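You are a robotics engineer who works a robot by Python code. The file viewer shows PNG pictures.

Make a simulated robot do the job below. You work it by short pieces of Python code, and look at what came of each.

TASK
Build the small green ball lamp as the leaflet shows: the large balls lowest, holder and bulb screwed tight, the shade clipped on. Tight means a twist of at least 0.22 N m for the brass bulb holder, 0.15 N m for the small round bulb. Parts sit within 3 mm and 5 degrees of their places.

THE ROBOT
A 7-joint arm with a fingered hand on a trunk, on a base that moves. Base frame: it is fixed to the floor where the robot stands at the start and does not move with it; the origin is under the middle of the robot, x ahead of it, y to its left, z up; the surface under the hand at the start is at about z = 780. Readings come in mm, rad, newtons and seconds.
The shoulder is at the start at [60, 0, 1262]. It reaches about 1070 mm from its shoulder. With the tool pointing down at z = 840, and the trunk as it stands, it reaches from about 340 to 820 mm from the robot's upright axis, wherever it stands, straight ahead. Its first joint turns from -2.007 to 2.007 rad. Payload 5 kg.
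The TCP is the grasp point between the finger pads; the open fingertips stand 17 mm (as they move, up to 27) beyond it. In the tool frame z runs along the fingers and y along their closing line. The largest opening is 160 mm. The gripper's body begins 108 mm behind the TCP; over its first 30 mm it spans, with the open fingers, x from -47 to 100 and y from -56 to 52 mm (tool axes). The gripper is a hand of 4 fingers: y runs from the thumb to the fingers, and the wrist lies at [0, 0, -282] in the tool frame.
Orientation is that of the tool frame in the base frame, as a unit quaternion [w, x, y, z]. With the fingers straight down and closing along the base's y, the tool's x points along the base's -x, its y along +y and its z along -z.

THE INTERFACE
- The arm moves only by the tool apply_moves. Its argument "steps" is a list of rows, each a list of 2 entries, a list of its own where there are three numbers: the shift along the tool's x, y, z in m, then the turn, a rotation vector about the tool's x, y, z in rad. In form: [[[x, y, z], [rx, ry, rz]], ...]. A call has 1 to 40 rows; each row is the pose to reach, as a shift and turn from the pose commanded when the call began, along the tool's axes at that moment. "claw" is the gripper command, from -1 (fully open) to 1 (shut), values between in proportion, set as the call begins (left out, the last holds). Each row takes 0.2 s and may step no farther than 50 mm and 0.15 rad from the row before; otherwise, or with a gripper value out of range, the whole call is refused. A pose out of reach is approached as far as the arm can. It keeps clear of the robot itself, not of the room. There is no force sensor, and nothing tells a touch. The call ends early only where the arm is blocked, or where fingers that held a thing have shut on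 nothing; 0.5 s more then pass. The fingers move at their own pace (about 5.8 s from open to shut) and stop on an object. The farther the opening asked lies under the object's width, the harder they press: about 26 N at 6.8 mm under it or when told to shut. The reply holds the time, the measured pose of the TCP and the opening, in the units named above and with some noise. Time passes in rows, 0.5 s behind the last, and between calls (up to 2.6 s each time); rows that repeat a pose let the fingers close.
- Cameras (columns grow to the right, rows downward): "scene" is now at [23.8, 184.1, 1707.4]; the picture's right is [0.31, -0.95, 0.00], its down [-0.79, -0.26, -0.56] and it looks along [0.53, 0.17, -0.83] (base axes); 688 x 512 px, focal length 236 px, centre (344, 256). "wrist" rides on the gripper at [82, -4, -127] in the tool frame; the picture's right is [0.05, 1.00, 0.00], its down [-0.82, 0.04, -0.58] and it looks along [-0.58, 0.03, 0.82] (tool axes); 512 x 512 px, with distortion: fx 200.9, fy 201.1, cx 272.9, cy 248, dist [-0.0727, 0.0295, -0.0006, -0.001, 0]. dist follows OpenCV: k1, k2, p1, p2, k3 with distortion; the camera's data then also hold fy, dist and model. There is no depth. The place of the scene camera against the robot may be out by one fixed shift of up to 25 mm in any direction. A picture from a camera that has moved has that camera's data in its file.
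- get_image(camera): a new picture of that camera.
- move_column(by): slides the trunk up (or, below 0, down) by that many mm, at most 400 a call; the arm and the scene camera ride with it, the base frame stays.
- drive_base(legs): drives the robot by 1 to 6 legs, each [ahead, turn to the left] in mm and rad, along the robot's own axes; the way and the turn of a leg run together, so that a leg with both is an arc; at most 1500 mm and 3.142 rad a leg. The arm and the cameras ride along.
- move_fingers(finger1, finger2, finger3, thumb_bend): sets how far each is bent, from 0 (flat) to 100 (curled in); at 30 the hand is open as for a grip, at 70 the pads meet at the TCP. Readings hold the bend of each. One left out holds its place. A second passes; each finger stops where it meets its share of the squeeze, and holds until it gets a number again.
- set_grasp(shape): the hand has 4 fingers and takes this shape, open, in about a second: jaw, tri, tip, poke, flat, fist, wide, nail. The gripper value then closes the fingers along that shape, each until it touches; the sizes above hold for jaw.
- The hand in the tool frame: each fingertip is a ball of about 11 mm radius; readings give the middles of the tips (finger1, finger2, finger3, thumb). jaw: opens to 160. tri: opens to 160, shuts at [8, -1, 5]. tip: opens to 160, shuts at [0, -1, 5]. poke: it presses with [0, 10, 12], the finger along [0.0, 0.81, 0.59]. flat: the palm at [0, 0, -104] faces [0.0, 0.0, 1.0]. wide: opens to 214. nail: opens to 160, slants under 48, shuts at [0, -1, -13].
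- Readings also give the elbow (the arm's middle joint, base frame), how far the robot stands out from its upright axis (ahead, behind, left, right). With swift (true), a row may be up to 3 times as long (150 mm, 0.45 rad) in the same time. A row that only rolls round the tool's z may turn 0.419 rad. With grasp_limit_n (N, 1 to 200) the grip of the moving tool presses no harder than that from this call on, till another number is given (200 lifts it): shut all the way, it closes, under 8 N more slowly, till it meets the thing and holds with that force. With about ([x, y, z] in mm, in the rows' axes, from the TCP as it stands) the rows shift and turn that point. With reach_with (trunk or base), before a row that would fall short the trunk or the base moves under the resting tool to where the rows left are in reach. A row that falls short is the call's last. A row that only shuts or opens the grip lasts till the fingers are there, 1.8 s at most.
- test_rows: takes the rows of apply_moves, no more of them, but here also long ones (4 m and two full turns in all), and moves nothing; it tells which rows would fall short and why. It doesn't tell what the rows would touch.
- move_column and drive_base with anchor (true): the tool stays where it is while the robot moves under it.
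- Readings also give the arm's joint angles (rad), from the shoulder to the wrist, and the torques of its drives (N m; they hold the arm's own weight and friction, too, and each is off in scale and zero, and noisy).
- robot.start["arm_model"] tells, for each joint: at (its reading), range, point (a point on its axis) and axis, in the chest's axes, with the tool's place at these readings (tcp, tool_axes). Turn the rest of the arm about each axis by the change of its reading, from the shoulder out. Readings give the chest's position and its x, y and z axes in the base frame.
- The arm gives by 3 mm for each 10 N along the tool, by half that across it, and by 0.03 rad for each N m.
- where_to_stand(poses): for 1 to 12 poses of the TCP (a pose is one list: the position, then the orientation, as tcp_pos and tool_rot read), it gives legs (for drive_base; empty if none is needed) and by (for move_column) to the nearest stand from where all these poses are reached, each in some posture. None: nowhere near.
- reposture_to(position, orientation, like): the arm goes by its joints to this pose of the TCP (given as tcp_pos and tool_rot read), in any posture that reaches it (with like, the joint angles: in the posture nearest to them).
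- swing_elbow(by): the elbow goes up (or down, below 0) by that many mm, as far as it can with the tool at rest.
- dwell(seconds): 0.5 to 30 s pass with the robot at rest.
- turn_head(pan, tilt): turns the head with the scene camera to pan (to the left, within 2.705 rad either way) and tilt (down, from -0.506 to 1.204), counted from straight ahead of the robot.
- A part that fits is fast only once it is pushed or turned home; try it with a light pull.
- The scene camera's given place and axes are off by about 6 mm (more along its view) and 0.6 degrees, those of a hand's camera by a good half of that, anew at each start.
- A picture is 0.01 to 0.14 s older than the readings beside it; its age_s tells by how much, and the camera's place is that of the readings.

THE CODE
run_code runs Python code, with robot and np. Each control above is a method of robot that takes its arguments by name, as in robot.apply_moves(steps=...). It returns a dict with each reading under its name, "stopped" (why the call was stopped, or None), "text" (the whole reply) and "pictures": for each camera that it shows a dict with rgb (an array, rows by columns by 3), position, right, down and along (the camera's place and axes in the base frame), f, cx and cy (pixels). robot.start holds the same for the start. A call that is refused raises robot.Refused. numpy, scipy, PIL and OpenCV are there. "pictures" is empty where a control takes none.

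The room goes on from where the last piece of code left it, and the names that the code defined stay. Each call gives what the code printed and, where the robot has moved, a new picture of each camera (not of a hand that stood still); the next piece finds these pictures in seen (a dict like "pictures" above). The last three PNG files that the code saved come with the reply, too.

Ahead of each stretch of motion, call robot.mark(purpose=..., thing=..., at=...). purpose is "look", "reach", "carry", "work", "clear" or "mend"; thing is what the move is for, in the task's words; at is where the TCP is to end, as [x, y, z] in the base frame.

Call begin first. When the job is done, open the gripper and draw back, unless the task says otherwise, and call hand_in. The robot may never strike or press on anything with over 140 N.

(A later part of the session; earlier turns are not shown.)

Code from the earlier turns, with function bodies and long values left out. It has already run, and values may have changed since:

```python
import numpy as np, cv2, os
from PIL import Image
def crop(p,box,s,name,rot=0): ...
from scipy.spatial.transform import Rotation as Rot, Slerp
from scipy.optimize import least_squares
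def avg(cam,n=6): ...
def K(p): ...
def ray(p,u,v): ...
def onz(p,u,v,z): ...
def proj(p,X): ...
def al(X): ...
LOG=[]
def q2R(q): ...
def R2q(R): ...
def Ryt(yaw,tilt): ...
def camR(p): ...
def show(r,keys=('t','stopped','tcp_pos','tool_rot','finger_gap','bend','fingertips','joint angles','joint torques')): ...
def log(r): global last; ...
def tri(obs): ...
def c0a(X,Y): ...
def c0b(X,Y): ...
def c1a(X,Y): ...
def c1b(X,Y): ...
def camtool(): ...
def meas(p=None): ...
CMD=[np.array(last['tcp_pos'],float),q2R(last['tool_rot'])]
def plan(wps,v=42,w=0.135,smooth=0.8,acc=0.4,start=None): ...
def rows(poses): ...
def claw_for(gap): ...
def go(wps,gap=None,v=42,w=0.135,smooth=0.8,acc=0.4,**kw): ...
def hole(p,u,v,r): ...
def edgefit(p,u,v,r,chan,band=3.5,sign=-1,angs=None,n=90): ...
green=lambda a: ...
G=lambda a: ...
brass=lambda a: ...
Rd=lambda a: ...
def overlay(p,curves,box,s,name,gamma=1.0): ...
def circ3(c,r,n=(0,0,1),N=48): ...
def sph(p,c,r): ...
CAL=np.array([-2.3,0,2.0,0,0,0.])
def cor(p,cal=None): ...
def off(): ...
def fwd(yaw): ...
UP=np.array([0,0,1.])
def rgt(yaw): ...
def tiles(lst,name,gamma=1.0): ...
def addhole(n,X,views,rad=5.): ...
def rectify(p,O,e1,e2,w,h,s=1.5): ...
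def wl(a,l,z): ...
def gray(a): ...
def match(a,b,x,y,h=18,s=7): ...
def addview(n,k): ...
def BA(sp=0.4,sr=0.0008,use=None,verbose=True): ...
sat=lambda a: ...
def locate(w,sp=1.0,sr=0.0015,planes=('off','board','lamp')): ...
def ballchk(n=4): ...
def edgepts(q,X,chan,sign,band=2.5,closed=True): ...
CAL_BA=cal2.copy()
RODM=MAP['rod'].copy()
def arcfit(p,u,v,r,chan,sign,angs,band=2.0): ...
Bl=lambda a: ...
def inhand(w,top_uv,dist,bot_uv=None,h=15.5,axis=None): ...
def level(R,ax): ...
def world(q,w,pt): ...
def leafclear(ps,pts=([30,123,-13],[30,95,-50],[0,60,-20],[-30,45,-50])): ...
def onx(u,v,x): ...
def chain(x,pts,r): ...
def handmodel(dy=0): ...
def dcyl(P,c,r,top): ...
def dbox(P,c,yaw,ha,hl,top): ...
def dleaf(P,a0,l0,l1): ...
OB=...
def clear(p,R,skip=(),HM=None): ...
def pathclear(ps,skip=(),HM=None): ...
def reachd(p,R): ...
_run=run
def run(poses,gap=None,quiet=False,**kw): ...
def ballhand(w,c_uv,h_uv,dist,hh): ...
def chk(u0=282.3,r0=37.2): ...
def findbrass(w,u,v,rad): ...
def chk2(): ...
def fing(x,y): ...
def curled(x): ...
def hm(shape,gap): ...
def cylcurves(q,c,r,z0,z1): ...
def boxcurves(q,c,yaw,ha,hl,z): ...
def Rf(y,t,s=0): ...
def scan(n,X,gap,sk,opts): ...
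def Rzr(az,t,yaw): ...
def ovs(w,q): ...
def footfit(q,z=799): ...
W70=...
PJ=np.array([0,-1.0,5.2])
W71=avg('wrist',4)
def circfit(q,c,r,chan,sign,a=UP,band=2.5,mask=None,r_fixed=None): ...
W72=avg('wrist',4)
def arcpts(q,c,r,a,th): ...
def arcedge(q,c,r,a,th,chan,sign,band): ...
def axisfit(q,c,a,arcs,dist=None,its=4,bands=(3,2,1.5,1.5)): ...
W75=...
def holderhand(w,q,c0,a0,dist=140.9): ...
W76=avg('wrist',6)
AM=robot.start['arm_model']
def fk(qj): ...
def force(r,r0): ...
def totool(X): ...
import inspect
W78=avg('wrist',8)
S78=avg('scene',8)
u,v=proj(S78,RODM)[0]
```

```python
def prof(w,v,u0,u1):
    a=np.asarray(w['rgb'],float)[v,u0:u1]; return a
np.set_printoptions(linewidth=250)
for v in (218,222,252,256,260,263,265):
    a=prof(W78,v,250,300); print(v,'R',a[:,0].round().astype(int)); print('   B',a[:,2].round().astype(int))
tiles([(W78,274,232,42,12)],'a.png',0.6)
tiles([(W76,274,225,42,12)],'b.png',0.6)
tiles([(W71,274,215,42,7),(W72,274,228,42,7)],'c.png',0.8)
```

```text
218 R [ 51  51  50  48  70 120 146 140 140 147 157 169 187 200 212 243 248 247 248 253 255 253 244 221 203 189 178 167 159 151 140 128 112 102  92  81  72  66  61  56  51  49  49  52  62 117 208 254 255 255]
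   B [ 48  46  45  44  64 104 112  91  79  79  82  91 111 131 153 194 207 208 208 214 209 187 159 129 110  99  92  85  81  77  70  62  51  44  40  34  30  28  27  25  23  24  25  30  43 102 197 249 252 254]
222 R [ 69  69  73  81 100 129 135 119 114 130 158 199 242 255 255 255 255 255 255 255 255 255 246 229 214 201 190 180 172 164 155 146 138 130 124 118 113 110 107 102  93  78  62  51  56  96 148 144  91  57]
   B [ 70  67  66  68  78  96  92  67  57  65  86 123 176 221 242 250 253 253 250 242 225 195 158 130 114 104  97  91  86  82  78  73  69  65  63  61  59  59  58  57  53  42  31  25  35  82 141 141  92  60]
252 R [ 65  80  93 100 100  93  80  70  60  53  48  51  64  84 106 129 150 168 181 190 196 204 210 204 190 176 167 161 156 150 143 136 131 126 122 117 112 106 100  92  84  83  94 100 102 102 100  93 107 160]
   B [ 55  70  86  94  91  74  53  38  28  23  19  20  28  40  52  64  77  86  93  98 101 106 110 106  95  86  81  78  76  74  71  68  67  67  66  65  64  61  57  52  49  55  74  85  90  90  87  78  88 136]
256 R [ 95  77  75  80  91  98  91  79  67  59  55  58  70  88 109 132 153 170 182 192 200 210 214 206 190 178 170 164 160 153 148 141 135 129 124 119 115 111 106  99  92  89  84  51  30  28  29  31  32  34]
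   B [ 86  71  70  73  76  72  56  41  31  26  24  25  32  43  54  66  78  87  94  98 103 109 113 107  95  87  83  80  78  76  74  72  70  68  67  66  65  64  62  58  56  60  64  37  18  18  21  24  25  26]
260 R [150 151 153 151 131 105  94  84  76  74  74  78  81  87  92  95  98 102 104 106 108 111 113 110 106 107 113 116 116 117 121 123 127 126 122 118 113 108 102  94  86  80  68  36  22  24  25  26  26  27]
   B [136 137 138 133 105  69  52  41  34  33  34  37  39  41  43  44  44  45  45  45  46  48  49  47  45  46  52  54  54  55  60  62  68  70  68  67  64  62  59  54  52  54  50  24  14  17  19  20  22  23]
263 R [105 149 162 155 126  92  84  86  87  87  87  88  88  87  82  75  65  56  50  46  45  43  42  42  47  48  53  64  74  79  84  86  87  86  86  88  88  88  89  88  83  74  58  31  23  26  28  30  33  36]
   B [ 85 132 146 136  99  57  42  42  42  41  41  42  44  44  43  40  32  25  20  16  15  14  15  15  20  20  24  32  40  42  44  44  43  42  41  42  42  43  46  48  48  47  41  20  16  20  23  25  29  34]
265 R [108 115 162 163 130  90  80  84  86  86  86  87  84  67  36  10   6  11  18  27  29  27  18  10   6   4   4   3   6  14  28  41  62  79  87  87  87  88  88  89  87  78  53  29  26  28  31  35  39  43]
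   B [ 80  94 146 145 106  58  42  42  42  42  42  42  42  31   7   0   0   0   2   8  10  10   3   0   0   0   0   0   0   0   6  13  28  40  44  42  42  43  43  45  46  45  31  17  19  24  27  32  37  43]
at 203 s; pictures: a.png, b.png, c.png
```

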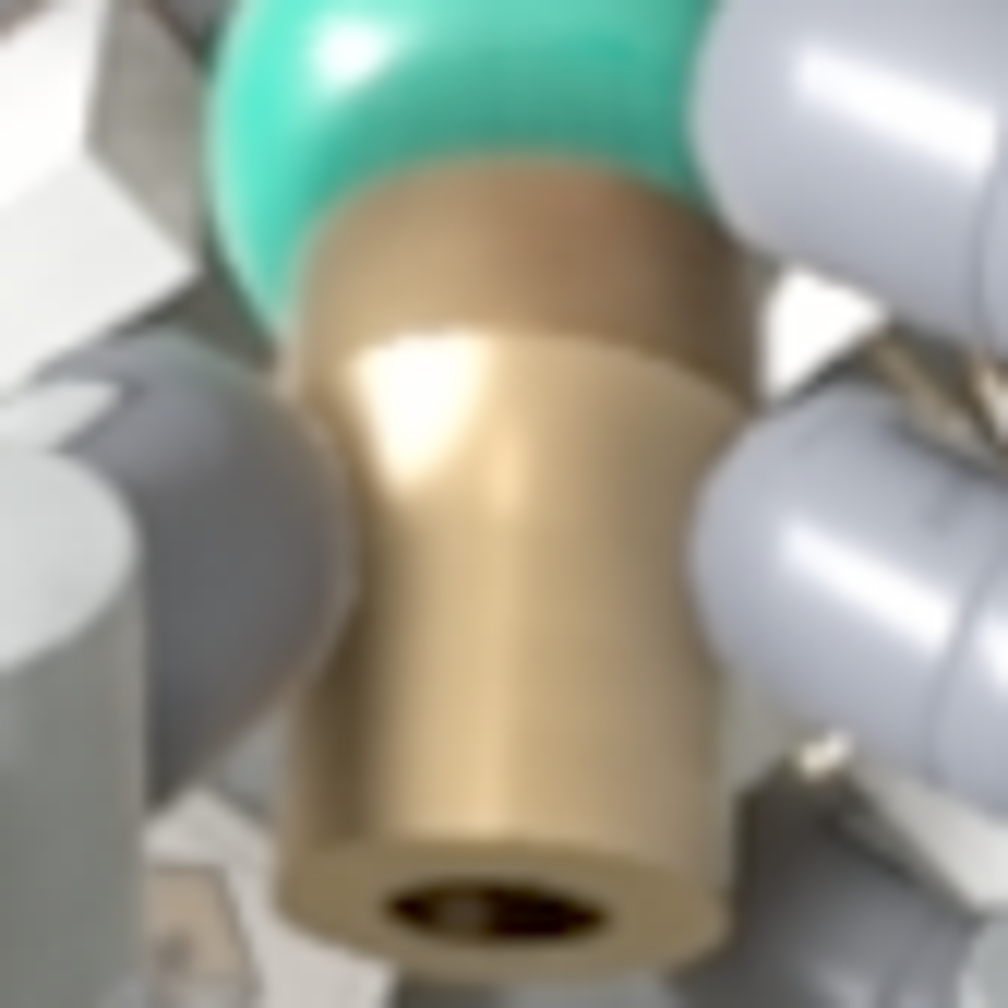

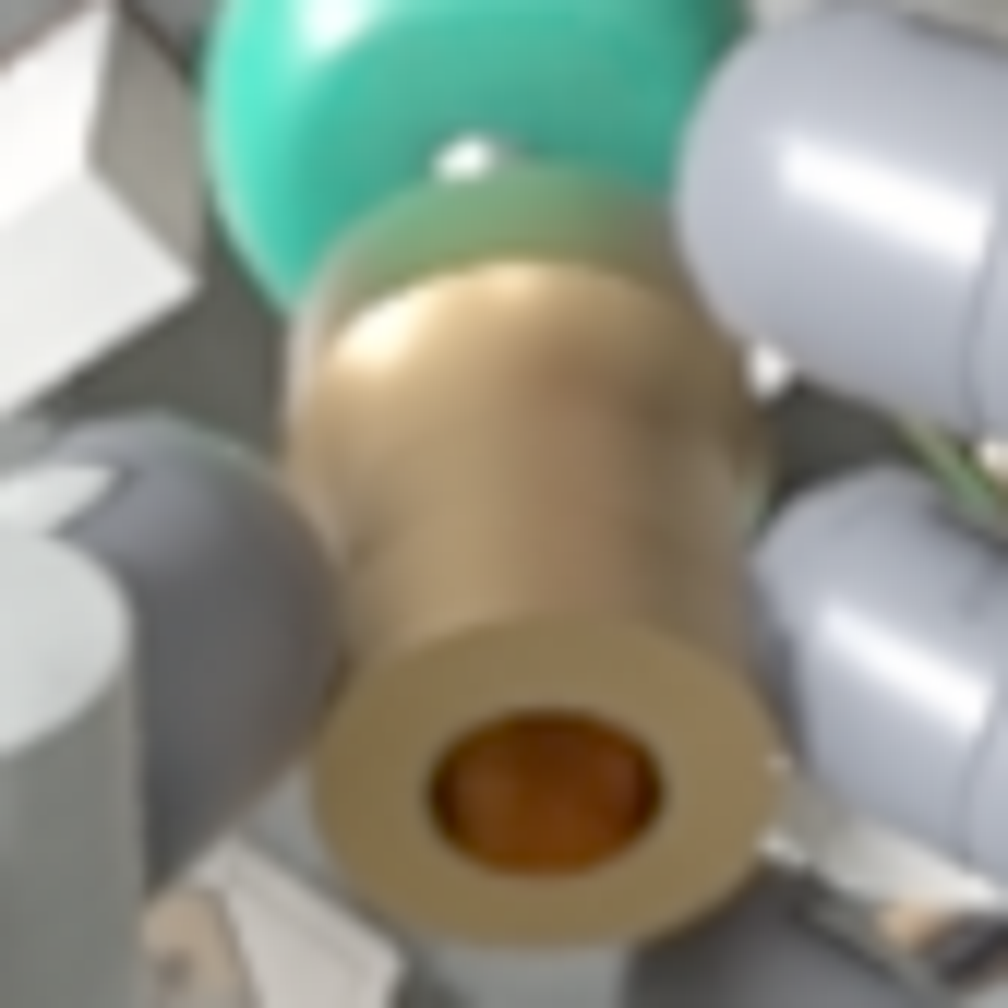

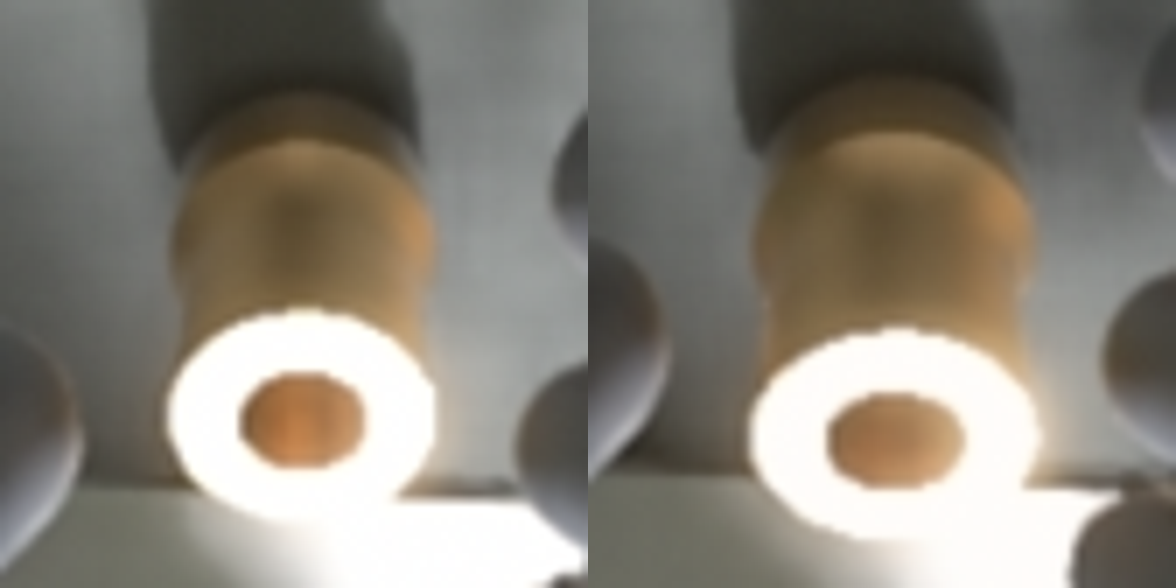

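```python
for k in range(66,79):
    w=globals()['W%d'%k]; pm,Rm=meas(w); print(k,w['r']['t'],pm.round(1),np.degrees(np.arctan2(Rm[0,1],-Rm[1,1])).round(1),cor(w,CAL_BA)['position'].round(1),proj(cor(w,CAL_BA),np.array([699.3,64.5,829])).round(1))
print(CAL,CAL_BA,camtool()[0])
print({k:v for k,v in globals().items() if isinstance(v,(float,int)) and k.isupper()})
crop(W70,(0,0,512,512),2,'a.png'); crop(W72,(0,0,512,512),2,'b.png'); crop(W75,(0,0,512,512),2,'c.png')
```

```text
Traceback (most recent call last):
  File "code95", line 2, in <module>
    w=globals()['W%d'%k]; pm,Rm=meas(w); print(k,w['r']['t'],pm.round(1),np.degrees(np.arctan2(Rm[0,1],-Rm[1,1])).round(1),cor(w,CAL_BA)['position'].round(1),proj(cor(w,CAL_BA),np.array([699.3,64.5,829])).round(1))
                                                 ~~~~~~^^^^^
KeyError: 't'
at 203 s; pictures: none, as the robot has not moved
```

```python
for k in range(60,79):
    w=globals()['W%d'%k]; pm,Rm=meas(w); print(k,pm.round(1),np.degrees(np.arctan2(Rm[0,1],-Rm[1,1])).round(1),cor(w,CAL_BA)['position'].round(1),proj(cor(w,CAL_BA),np.array([699.3,64.5,829])).round(1))
print(CAL,CAL_BA,camtool()[0])
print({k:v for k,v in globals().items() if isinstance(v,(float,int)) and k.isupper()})
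crop(W70,(0,0,512,512),2,'a.png'); crop(W72,(0,0,512,512),2,'b.png'); crop(W75,(0,0,512,512),2,'c.png')
```

```text
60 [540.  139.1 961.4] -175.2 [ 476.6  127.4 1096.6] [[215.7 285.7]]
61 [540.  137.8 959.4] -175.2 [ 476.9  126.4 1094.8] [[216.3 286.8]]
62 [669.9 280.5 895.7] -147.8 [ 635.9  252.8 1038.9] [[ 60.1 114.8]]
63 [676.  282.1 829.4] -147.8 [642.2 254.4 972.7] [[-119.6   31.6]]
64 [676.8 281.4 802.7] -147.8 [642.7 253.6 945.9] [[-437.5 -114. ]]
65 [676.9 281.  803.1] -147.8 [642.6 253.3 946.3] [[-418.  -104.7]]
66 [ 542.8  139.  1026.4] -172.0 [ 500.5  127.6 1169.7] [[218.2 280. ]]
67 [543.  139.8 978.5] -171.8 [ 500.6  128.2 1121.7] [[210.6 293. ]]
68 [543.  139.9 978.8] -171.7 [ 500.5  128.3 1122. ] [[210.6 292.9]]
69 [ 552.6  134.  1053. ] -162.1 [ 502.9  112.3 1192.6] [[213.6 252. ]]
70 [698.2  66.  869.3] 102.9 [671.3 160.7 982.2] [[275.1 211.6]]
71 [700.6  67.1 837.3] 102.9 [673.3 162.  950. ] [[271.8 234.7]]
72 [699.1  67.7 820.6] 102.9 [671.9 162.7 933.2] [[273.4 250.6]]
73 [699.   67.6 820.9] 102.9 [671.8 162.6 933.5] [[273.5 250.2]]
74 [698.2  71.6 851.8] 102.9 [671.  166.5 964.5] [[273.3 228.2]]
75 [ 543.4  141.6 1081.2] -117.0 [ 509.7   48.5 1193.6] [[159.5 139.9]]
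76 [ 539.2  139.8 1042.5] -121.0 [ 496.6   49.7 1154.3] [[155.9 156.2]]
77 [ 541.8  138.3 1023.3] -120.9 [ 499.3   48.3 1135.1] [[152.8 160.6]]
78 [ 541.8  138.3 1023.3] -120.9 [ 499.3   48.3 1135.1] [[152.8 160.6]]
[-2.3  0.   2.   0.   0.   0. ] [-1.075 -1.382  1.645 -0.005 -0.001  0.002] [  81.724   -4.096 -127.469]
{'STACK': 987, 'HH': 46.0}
at 203 s; pictures: a.png, b.png, c.png
```

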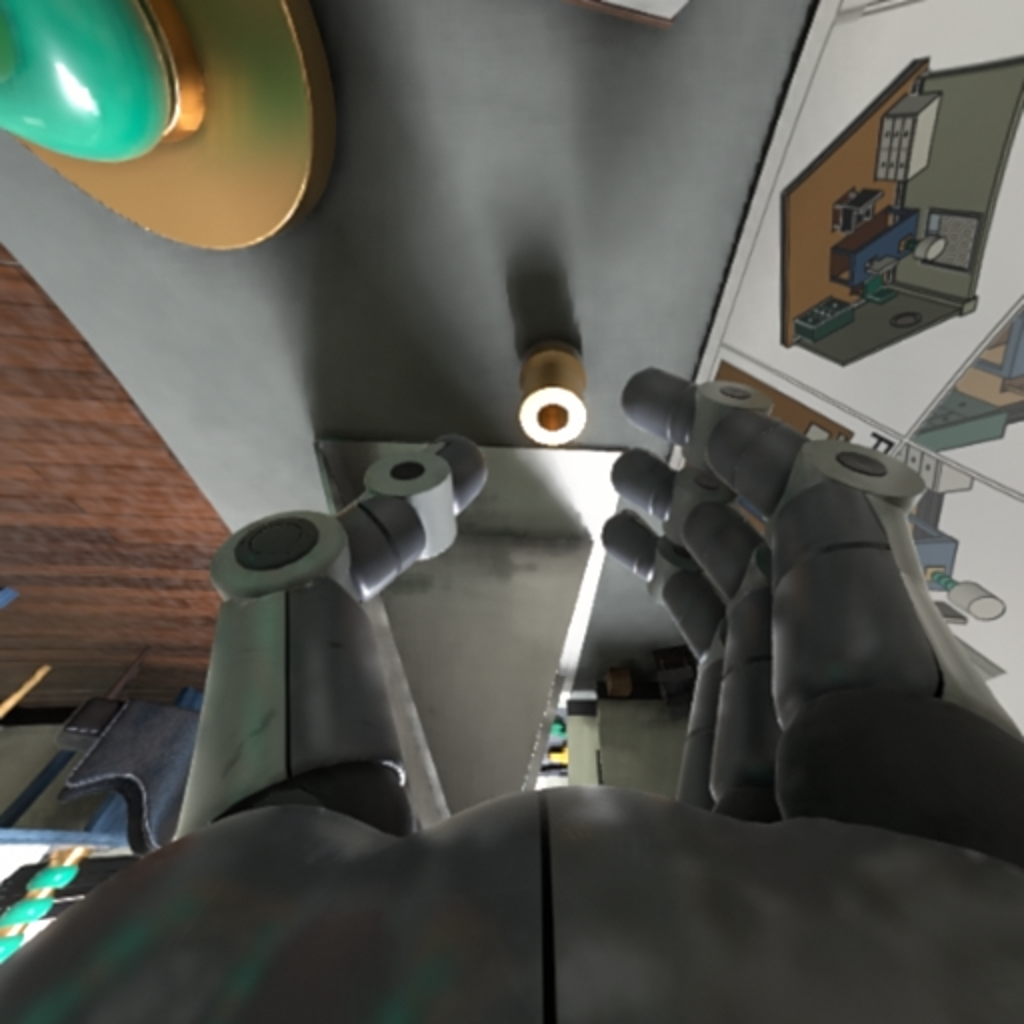

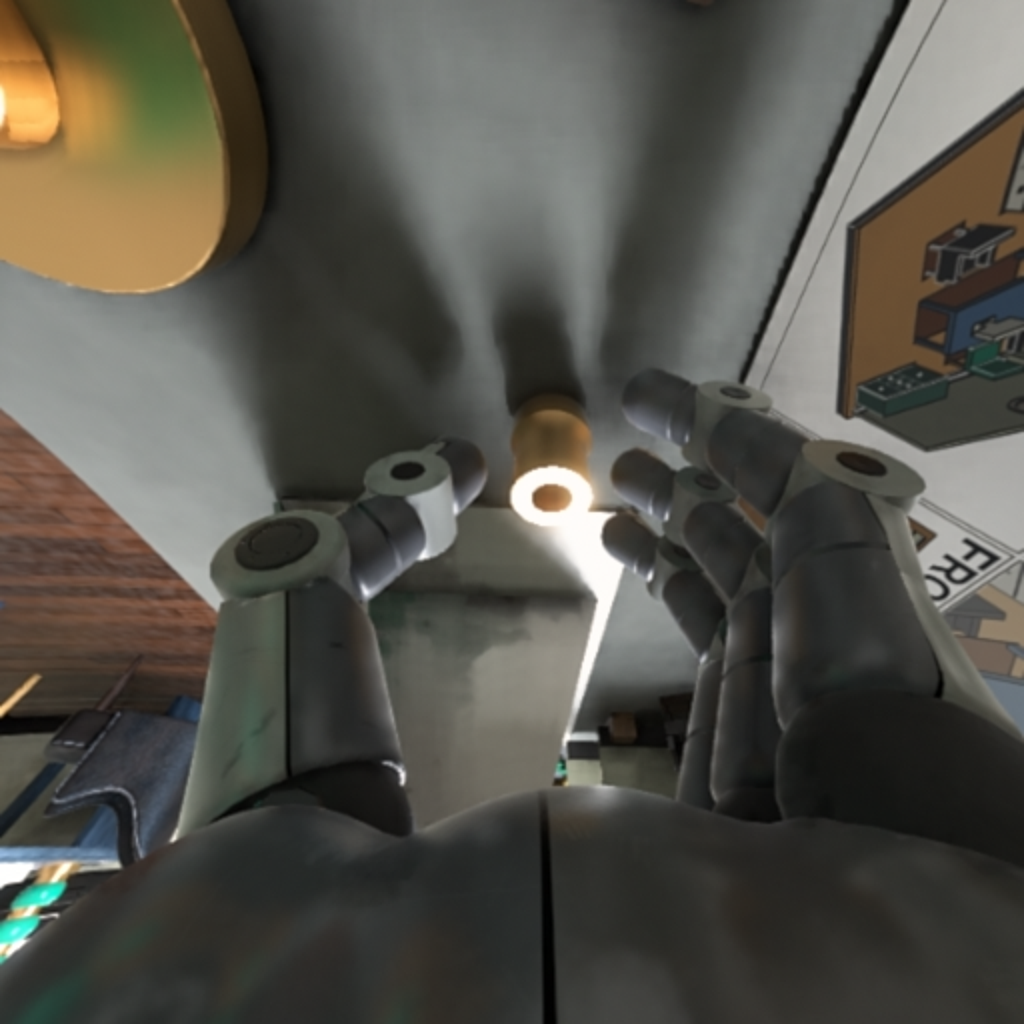

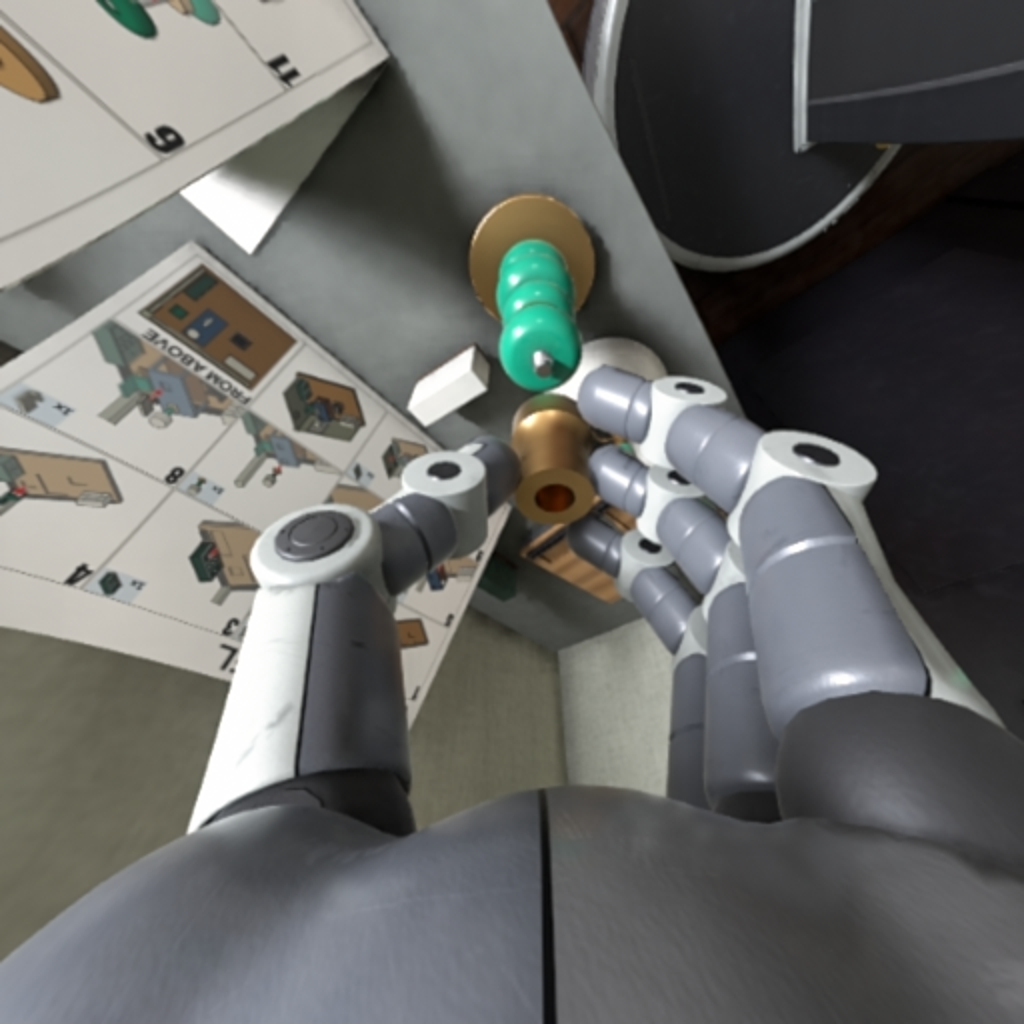

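```python
QS={}
for k in (60,66,67,69,70,71,72,75,76,78):
    w=globals()['W%d'%k]; print(k,end=' ')
    try: QS[k]=locate(w,2,0.003)
    except Exception as e: print('fail',e)
def lathe(q,c,a,rt=14.0,H=46,s=1.0):
    return [proj(q,circ3(c,rt*s,a,N=36)),proj(q,circ3(c,6.9*s,a,N=16)),proj(q,circ3(c-31.5*s*a,16.3*s,a,N=36)),proj(q,circ3(c-H*s*a,16*s,a,N=36))]
ims=[]
for k in (60,66,67,69):
    q=QS[k]; c=np.array([699.3,64.5,829]); u,v=proj(q,c-[0,0,20])[0].round().astype(int)
    overlay(q,lathe(q,c,UP),(u-22,v-22,u+22,v+22),11,'t.png',0.7); ims.append(np.array(Image.open('t.png')))
Image.fromarray(np.vstack([np.hstack(ims[:2]),np.hstack(ims[2:])])).save('a.png')
ims=[]
for k in (70,71,72):
    q=QS[k]; u,v=proj(q,c-[0,0,20])[0].round().astype(int); print(k,footfit(q))
    overlay(q,lathe(q,c,UP),(u-28,v-40,u+28,v+40),9,'t.png',0.7); ims.append(np.array(Image.open('t.png')))
Image.fromarray(np.hstack(ims)).save('b.png')
import os; os.remove('t.png')
```

```text
60 locate n 32 d [ 1.438  0.664 -0.578] [-1.643 -2.098 -1.087] rms 0.12
66 locate n 38 d [-0.506 -0.883  0.963] [2.14  2.523 2.955] rms 0.19
67 locate n 34 d [ 0.428 -0.451 -0.035] [ 0.084  0.176 -1.814] rms 0.38
69 locate n 81 d [ 0.562  1.123 -0.018] [-0.93   0.271  0.275] rms 0.1
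70 locate: few points 0
71 locate: few points 0
72 locate: few points 0
75 locate n 16 d [-0.27   1.785  0.527] [ 0.234 -0.739  1.795] rms 0.06
76 locate n 22 d [1.2   1.67  0.744] [-0.375 -3.105  1.225] rms 0.1
78 locate n 8 d [0.582 1.897 1.827] [ 1.501 -1.625  1.186] rms 0.08
70 (array([-1.202,  1.708, 55.397]), np.int64(18))
71 (array([-0.265,  0.715, 55.194]), np.int64(19))
72 (array([-1.003,  6.997, 61.664]), np.int64(18))
at 203 s; pictures: a.png, b.png
```

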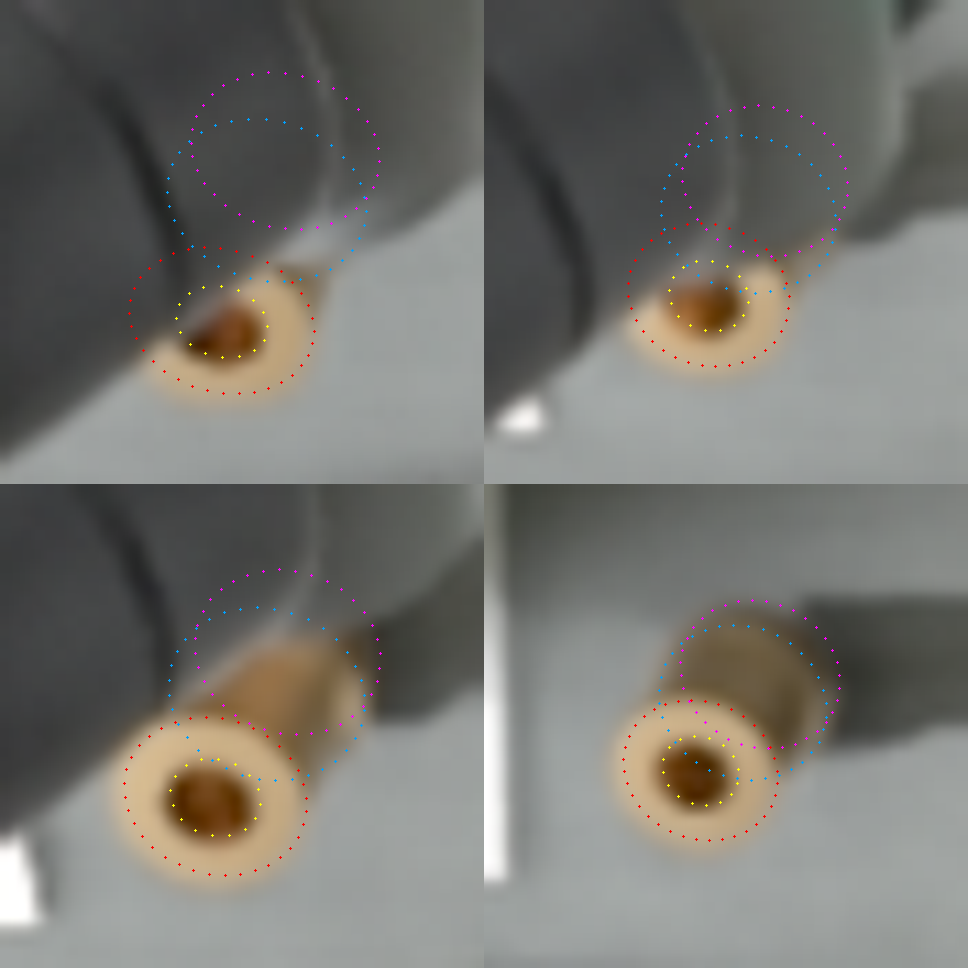

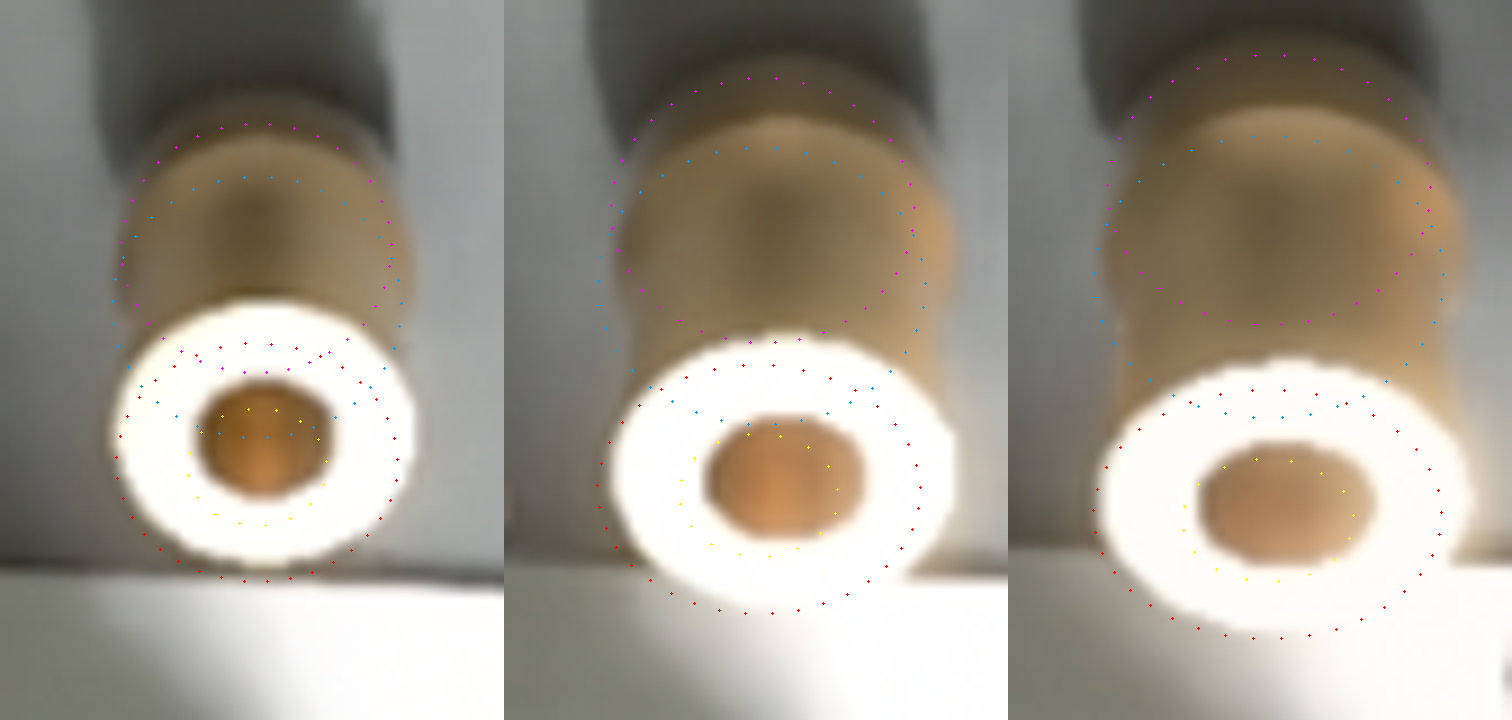

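```python
lin=lambda a:(np.asarray(a,float)/255)**2.2
RB=lambda a:lin(a[...,0])-lin(a[...,2])
RL=lambda a:lin(a[...,0])
def cfit(q,c,r,chan,sign,th=np.arange(0,360,5.),a=UP,bands=(4,2.5,2,2)):
    c=np.array(c,float)
    e1=np.cross(a,[1,0,0]); e1/=np.linalg.norm(e1); e2=np.cross(a,e1)
    for b in bands:
        p,n=arcedge(q,c,r,a,th,chan,sign,b)
        s=least_squares(lambda x:((proj(q,arcpts(q,c+x[0]*e1+x[1]*e2,x[2],a,th))-p)*n).sum(1),[0,0,r],loss='soft_l1',f_scale=0.2,jac='3-point')
        c=c+s.x[0]*e1+s.x[1]*e2; r=s.x[2]
    return c,r,s.fun.std()
obs=[]
for k in (67,69,70,71,72):
    q=QS[k]; c0=np.array([699.3,64.5+(3 if k>=70 else 0),829])
    ci,ri,si=cfit(q,c0,6.9,RL,1,bands=(2.5,2,2,2)); co,ro,so=cfit(q,ci,14.7,RL if k>=70 else RB,-1,bands=(2,2,2,2))
    co2,ro2,so2=cfit(q,ci,14.7,Rd,-1,bands=(2,2,2,2)); ci2,ri2,_=cfit(q,ci,6.9,Rd,1,bands=(2,2,2,2))
    print(k,ci.round(2),round(ri,2),round(ri2,2),round(si,2),'|',co.round(2),round(ro,2),round(ro2,2),round(so,2),'dist',np.linalg.norm(ci-q['position']).round(1))
    d=(ci+co)/2-q['position']; obs.append((q['position'],d/np.linalg.norm(d)))
def inter(obs):
    A=sum(np.eye(3)-np.outer(d,d) for p,d in obs); b=sum((np.eye(3)-np.outer(d,d))@p for p,d in obs); X=np.linalg.solve(A,b)
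    return X,[np.linalg.norm(np.cross(X-p,d)).round(2) for p,d in obs]
X,e=inter(obs); print(X,e,np.linalg.norm(X-QS[72]['position'])); print(inter(obs[2:]))
```

```text
67 [700.84  63.57 829.  ] 7.5 6.98 0.05 | [700.6   63.52 829.  ] 14.33 14.7 0.09 dist 360.1
69 [700.73  63.54 829.  ] 7.44 6.79 0.05 | [700.67  63.64 829.  ] 14.31 14.49 0.05 dist 416.7
70 [699.1   67.89 829.  ] 7.12 6.93 0.14 | [699.25  67.91 829.  ] 14.68 14.84 0.14 dist 181.2
71 [700.9   66.97 829.  ] 7.04 6.96 0.13 | [701.07  66.71 829.  ] 14.89 14.98 0.22 dist 156.3
72 [700.14  66.6  829.  ] 7.12 7.06 0.16 | [700.26  66.56 829.  ] 14.76 14.84 0.25 dist 144.5
[701.433  63.917 825.883] [np.float64(1.47), np.float64(1.09), np.float64(2.34), np.float64(0.48), np.float64(0.43)] 148.7832923837688
(array([698.992,  70.935, 833.963]), [np.float64(0.72), np.float64(0.84), np.float64(0.2)])
at 203 s; pictures: none, as the robot has not moved
```

```python
Gn=lambda a:a[...,1]; RG=lambda a:a[...,0]-a[...,1]
views={70:(np.array([699.1,67.9,829]),UP),71:(np.array([700.9,66.9,829]),UP),72:(np.array([700.2,66.6,829]),UP)}
for k,uv,D in ((75,(277.4,248.4),148),(76,(277.2,248.4),148)): views[k]=(QS[k]['position']+D*ray(QS[k],*uv),UP)
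views[78]=(QS[78]['position']+155*ray(QS[78],273.1,265.3),np.array([0.253,0.313,0.915]))
shape=dict(ri=7.1,ro=14.6,zf=32.5,rf=16.8,zb=47,rb=16.3)
front=np.arange(-50,51,4.); full=np.arange(0,360,6.)
def arcs_for(k,sh):
    A=[(0,sh['ri'],full,Rd,1)]
    if k<75: A+=[(0,sh['ro'],np.arange(-110,111,6.),Rd,-1),(sh['zf'],sh['rf'],np.arange(-90,91,4.),Rd,-1),(sh['zb'],sh['rb'],np.arange(-30,31,4.),Rd,-1)]
    elif k<78: A+=[(0,sh['ro'],np.arange(-50,51,6.),Bl,1),(0,sh['ro'],np.r_[100:170:6.,-170:-100:6.],Bl,0),(sh['zf'],sh['rf'],front,Rd,-1)]
    else: A+=[(0,sh['ro'],np.r_[80:180:4.,-180:-79:4.],lambda a:a[...,0]-a[...,2],-1),(0,sh['ro'],np.arange(-20,21,4.),Rd,1),(sh['zf'],sh['rf'],front,Rd,-1),(sh['zb'],sh['rb'],np.arange(-40,41,4.),RG,-1)]
    return A
for it,band in enumerate((3,2,1.5,1.5)):
    E={k:[arcedge(QS[k],c-dz*a,r,a,th,ch,sg,band) for dz,r,th,ch,sg in arcs_for(k,shape)] for k,(c,a) in views.items()}
    def mk(x):
        sh=dict(zip(shape,np.array(list(shape.values()))+x[:6])); vv={}
        for i,(k,(c,a)) in enumerate(views.items()):
            y=x[7+5*i:12+5*i]; aa=a+(np.r_[y[3:],0]/50 if k>=75 else 0); vv[k]=(c+y[:3],aa/np.linalg.norm(aa))
        return sh,vv
    def f(x):
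        sh,vv=mk(x); e=[]
        for k,(c,a) in vv.items():
            for j,((dz,r,th,_,_),(p,n)) in enumerate(zip(arcs_for(k,sh),E[k])):
                bl=x[6]*((j==1)*1.-(j==0)) if k<75 else 0
                e.append(((proj(QS[k],arcpts(QS[k],c-dz*a,r,a,th))-p)*n).sum(1)+bl)
        return np.r_[np.concatenate(e),(sh['ri']+sh['ro']-21.7)*50,x*1e-3]
    s=least_squares(f,np.zeros(7+5*len(views)),loss='soft_l1',f_scale=0.3,jac='3-point'); shape,views=mk(s.x)
print(shape,s.x[6],s.fun.std())
def lathe(q,c,a,sh=None):
    sh=sh or shape
    return [proj(q,circ3(c,sh['ro'],a,N=48)),proj(q,circ3(c,sh['ri'],a,N=24)),proj(q,circ3(c-sh['zf']*a,sh['rf'],a,N=48)),proj(q,circ3(c-sh['zb']*a,sh['rb'],a,N=48))]
ims=[]
for k,(c,a) in views.items():
    q=QS[k]; w=globals()['W%d'%k]; q1=cor(w); pm,Rm=meas(w); M=Rm.T@camR(q1)@camR(q).T; tt=Rm.T@(q1['position']-pm)+M@(c-q['position']); at=M@a
    d=PJ-tt; print(k,'D',np.linalg.norm(c-q['position']).round(1),'top',c.round(1),'bottom-rod',(c-shape['zb']*a-RODM).round(1),a.round(3),'tool top',tt.round(1),at.round(3),'pinch along',(-d@at).round(1),'axis-pinch',(-(d-(d@at)*at)).round(1))
    if k in (72,76,78):
        overlay(q,lathe(q,c,a)+[proj(q,circ3(RODM,3.8,N=16))],(244,185,304,280),9,'a.png',0.7); ims.append(np.array(Image.open('a.png')))
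Image.fromarray(np.hstack(ims)).save('a.png')
```

```text
{'ri': np.float64(7.217422998895884), 'ro': np.float64(14.482576998123164), 'zf': np.float64(34.14864673467211), 'rf': np.float64(15.758296811030238), 'zb': np.float64(48.58268196036298), 'rb': np.float64(14.865603963115424)} 0.3123510843884837 0.32903278502718664
70 D 179.8 top [698.9  68.7 830.2] bottom-rod [ 159.1  -72.6 -219.8] [0. 0. 1.] tool top [ 7.3  0.2 38.3] [-0.143  0.001 -0.99 ] pinch along -33.8 axis-pinch [ 2.4  1.2 -0.4]
71 D 154.9 top [700.8  67.8 830.1] bottom-rod [ 160.9  -73.5 -219.9] [0. 0. 1.] tool top [ 0.9 -0.7  7. ] [-0.145  0.003 -0.989] pinch along -1.9 axis-pinch [ 0.6  0.3 -0.1]
72 D 144.0 top [700.2  67.  829.4] bottom-rod [ 160.3  -74.3 -220.5] [0. 0. 1.] tool top [-3.  -0.2 -8.7] [-0.146  0.003 -0.989] pinch along 14.2 axis-pinch [-0.9  0.8  0.1]
75 D 145.5 top [ 542.5  146.  1089.6] bottom-rod [ 1.3  4.5 39.7] [0.027 0.006 1.   ] tool top [-3.8  1.1 -7.4] [-0.16   0.042 -0.986] pinch along 13.2 axis-pinch [-1.7  1.5  0.3]
76 D 145.8 top [ 540.3  144.2 1051. ] bottom-rod [0.3 2.4 1. ] [0.002 0.011 1.   ] tool top [-4.   1.  -7.2] [-0.161  0.045 -0.986] pinch along 13.0 axis-pinch [-1.9  1.4  0.4]
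78 D 156.0 top [ 552.3  156.  1035.1] bottom-rod [ -0.3   0.4 -10.9] [0.262 0.295 0.919] tool top [-20.4  -1.1  -7. ] [-0.523 -0.034 -0.852] pinch along 21.0 axis-pinch [-9.4  0.6  5.7]
at 203 s; pictures: a.png
```

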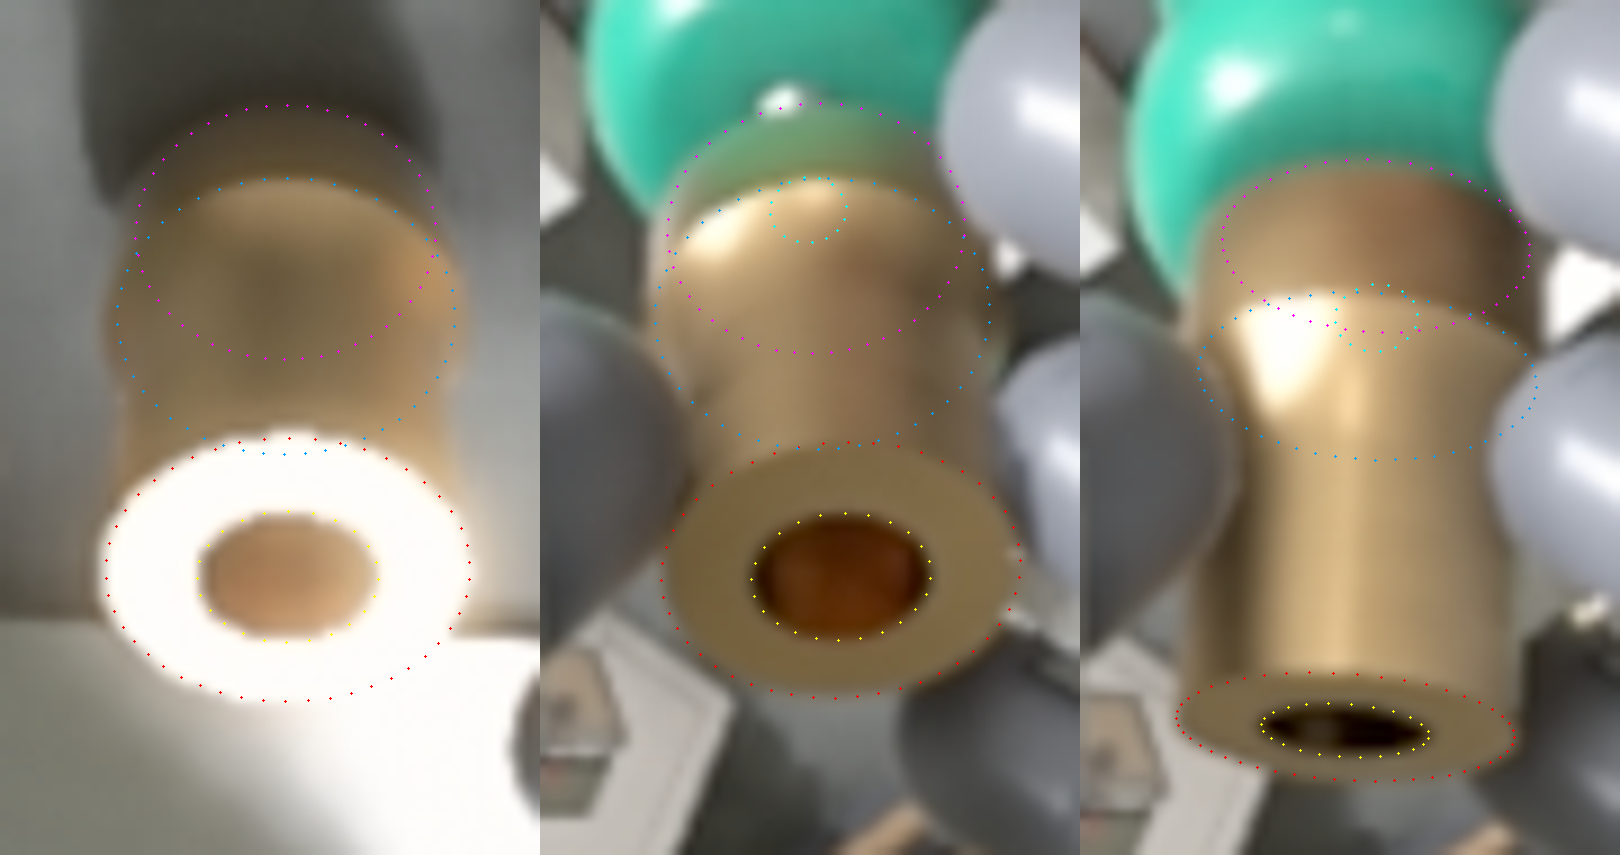

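```python
print(AM['range'])
for k in (75,76,78):
    q=QS[k]; cb=np.array([RODM[0],RODM[1],965.5]); u,v=proj(q,cb)[0]; D=np.linalg.norm(cb-q['position'])
    x,sd,_=edgefit(q,u,v,22.5*201/D,green,2.5,-1,angs=np.r_[150:215:3.,-45:(40 if k==75 else -20):3.]); print(k,(u,v),x,sd,'r mm',x[2]*D/201)
c,a=views[78]; q=QS[78]
pm,Rm=meas(W78); print('tcp in map',world(q,W78,np.zeros(3)),'meas',pm,'cmd',CMD[0])
dm=pm-world(q,W78,np.zeros(3))
piv=np.array([RODM[0],RODM[1],994.])+dm+(CMD[0]-pm)
rv=np.cross(a,UP); rv=rv/np.linalg.norm(rv)*np.arcsin(np.linalg.norm(rv)); print(np.degrees(np.linalg.norm(rv)))
def swing(piv,rv,n,dp=np.zeros(3)):
    s=(1-np.cos(np.pi*np.arange(1,n+1)/n))/2
    return [(piv+Rot.from_rotvec(rv*t).apply(CMD[0]-piv)+dp*t,Rot.from_rotvec(rv*t).as_matrix()@CMD[1]) for t in s]
ps=swing(piv,rv,10); print(ps[-1][0],[reachd(*p) for p in ps]); print(robot.test_rows(steps=rows(ps))['text'])
print(pathclear(ps,('rod',),hm('jaw',20)))
for cal in (CAL,CAL_BA):
    print(proj(cor(W78,cal),np.array([pm+Rm@np.array([0,0,z]) for z in (-10,5,30,220)])))
```

```text
[[-1.95477, 1.95477], [-0.31416, 2.70526], [-2.56563, 2.56563], [0.03491, 2.56563], [-2.86234, 2.86234], [-2.86234, 2.86234], [-3.00197, 3.00197]]
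75 (np.float64(269.9053424729879), np.float64(171.50892929449668)) [269.14  173.683  19.627] 0.41336336585500527 r mm 24.209370977064797
76 (np.float64(272.0962653662458), np.float64(188.74510100743265)) [271.76  191.414  22.744] 0.21252199394079344 r mm 24.213838152155954
78 (np.float64(274.6648825949084), np.float64(197.73514727808737)) [272.216 201.027  22.896] 0.5722502204680543 r mm 22.579866983544918
tcp in map [ 542.45   140.46  1025.284] meas [ 541.793  138.344 1023.252] cmd [ 543.329  141.286 1024.736]
23.238289396355206
[ 535.075  131.988 1022.633] [389, 384, 377, 369, 360, 352, 345, 341, 338, 337]
every row is in reach
fingertips at the last pose, as now bent (base frame): [[507.0, 121.0, 999.0], [517.0, 145.0, 1013.0], [530.0, 167.0, 1029.0], [555.0, 121.0, 1018.0]]
[(17, 'stack'), (16, 'stack'), (14, 'stack'), (13, 'stack'), (11, 'stack'), (9, 'stack'), (7, 'stack'), (6, 'stack'), (5, 'stack'), (5, 'stack')]
[[275.996 246.496]
 [275.75  235.26 ]
 [275.414 220.078]
 [274.201 166.988]]
[[274.443 247.404]
 [274.316 236.034]
 [274.141 220.651]
 [273.5   166.698]]
at 203 s; pictures: scene, wrist
```

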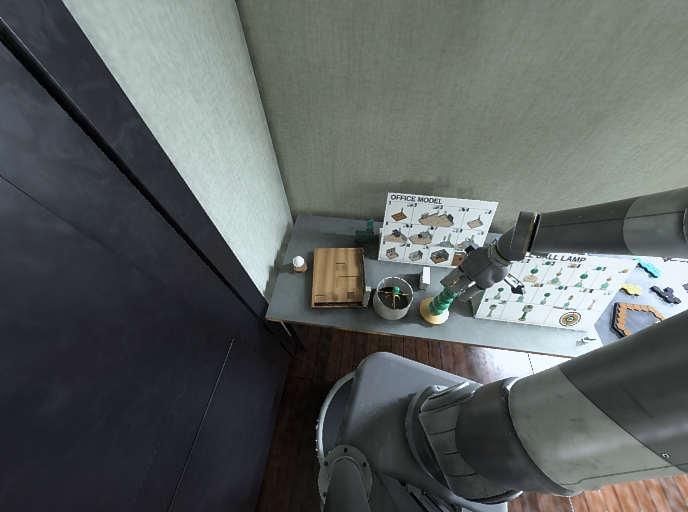

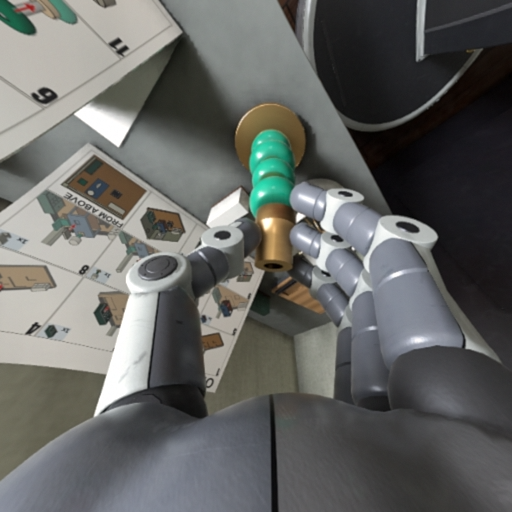

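```python
robot.mark(purpose='mend',thing='brass bulb holder',at=ps[-1][0].round(1).tolist())
r0=last; r=run(ps); show(r)
W79=avg('wrist',8); QS[79]=locate(W79,2,0.003)
crop(W79,(0,0,512,512),2,'a.png'); tiles([(W78,274,228,48,8),(W79,274,228,48,8)],'b.png',0.7)
```

```text
t 205.3 rows 10 cmd [ 535.075  131.988 1022.633] err [ 0.396 -0.844 -2.077] [-0.003  0.     0.003] read [534.2, 131.0, 1020.1] gap 19.7
t : 205.3
stopped : None
tcp_pos : [534.2, 131.0, 1020.1]
tool_rot : [0.243, -0.48, 0.835, 0.114]
finger_gap : 19.7
bend : [66.0, 64.0, 65.0, 65.0]
fingertips : [[29.8, 19.1, 5.6], [0.3, 21.7, 7.3], [-30.0, 19.9, 5.4], [-1.2, -22.9, 4.2]]
joint angles : [1.611, 0.67, 1.22, 2.433, -0.347, 0.426, -2.974]
joint torques : [1.27, -18.83, 10.48, -3.04, 0.58, -0.25, 0.0]
locate n 20 d [-0.509  0.785  3.019] [ 0.144 -2.443  1.544] rms 0.21
at 205 s; pictures: scene, wrist, a.png, b.png
```

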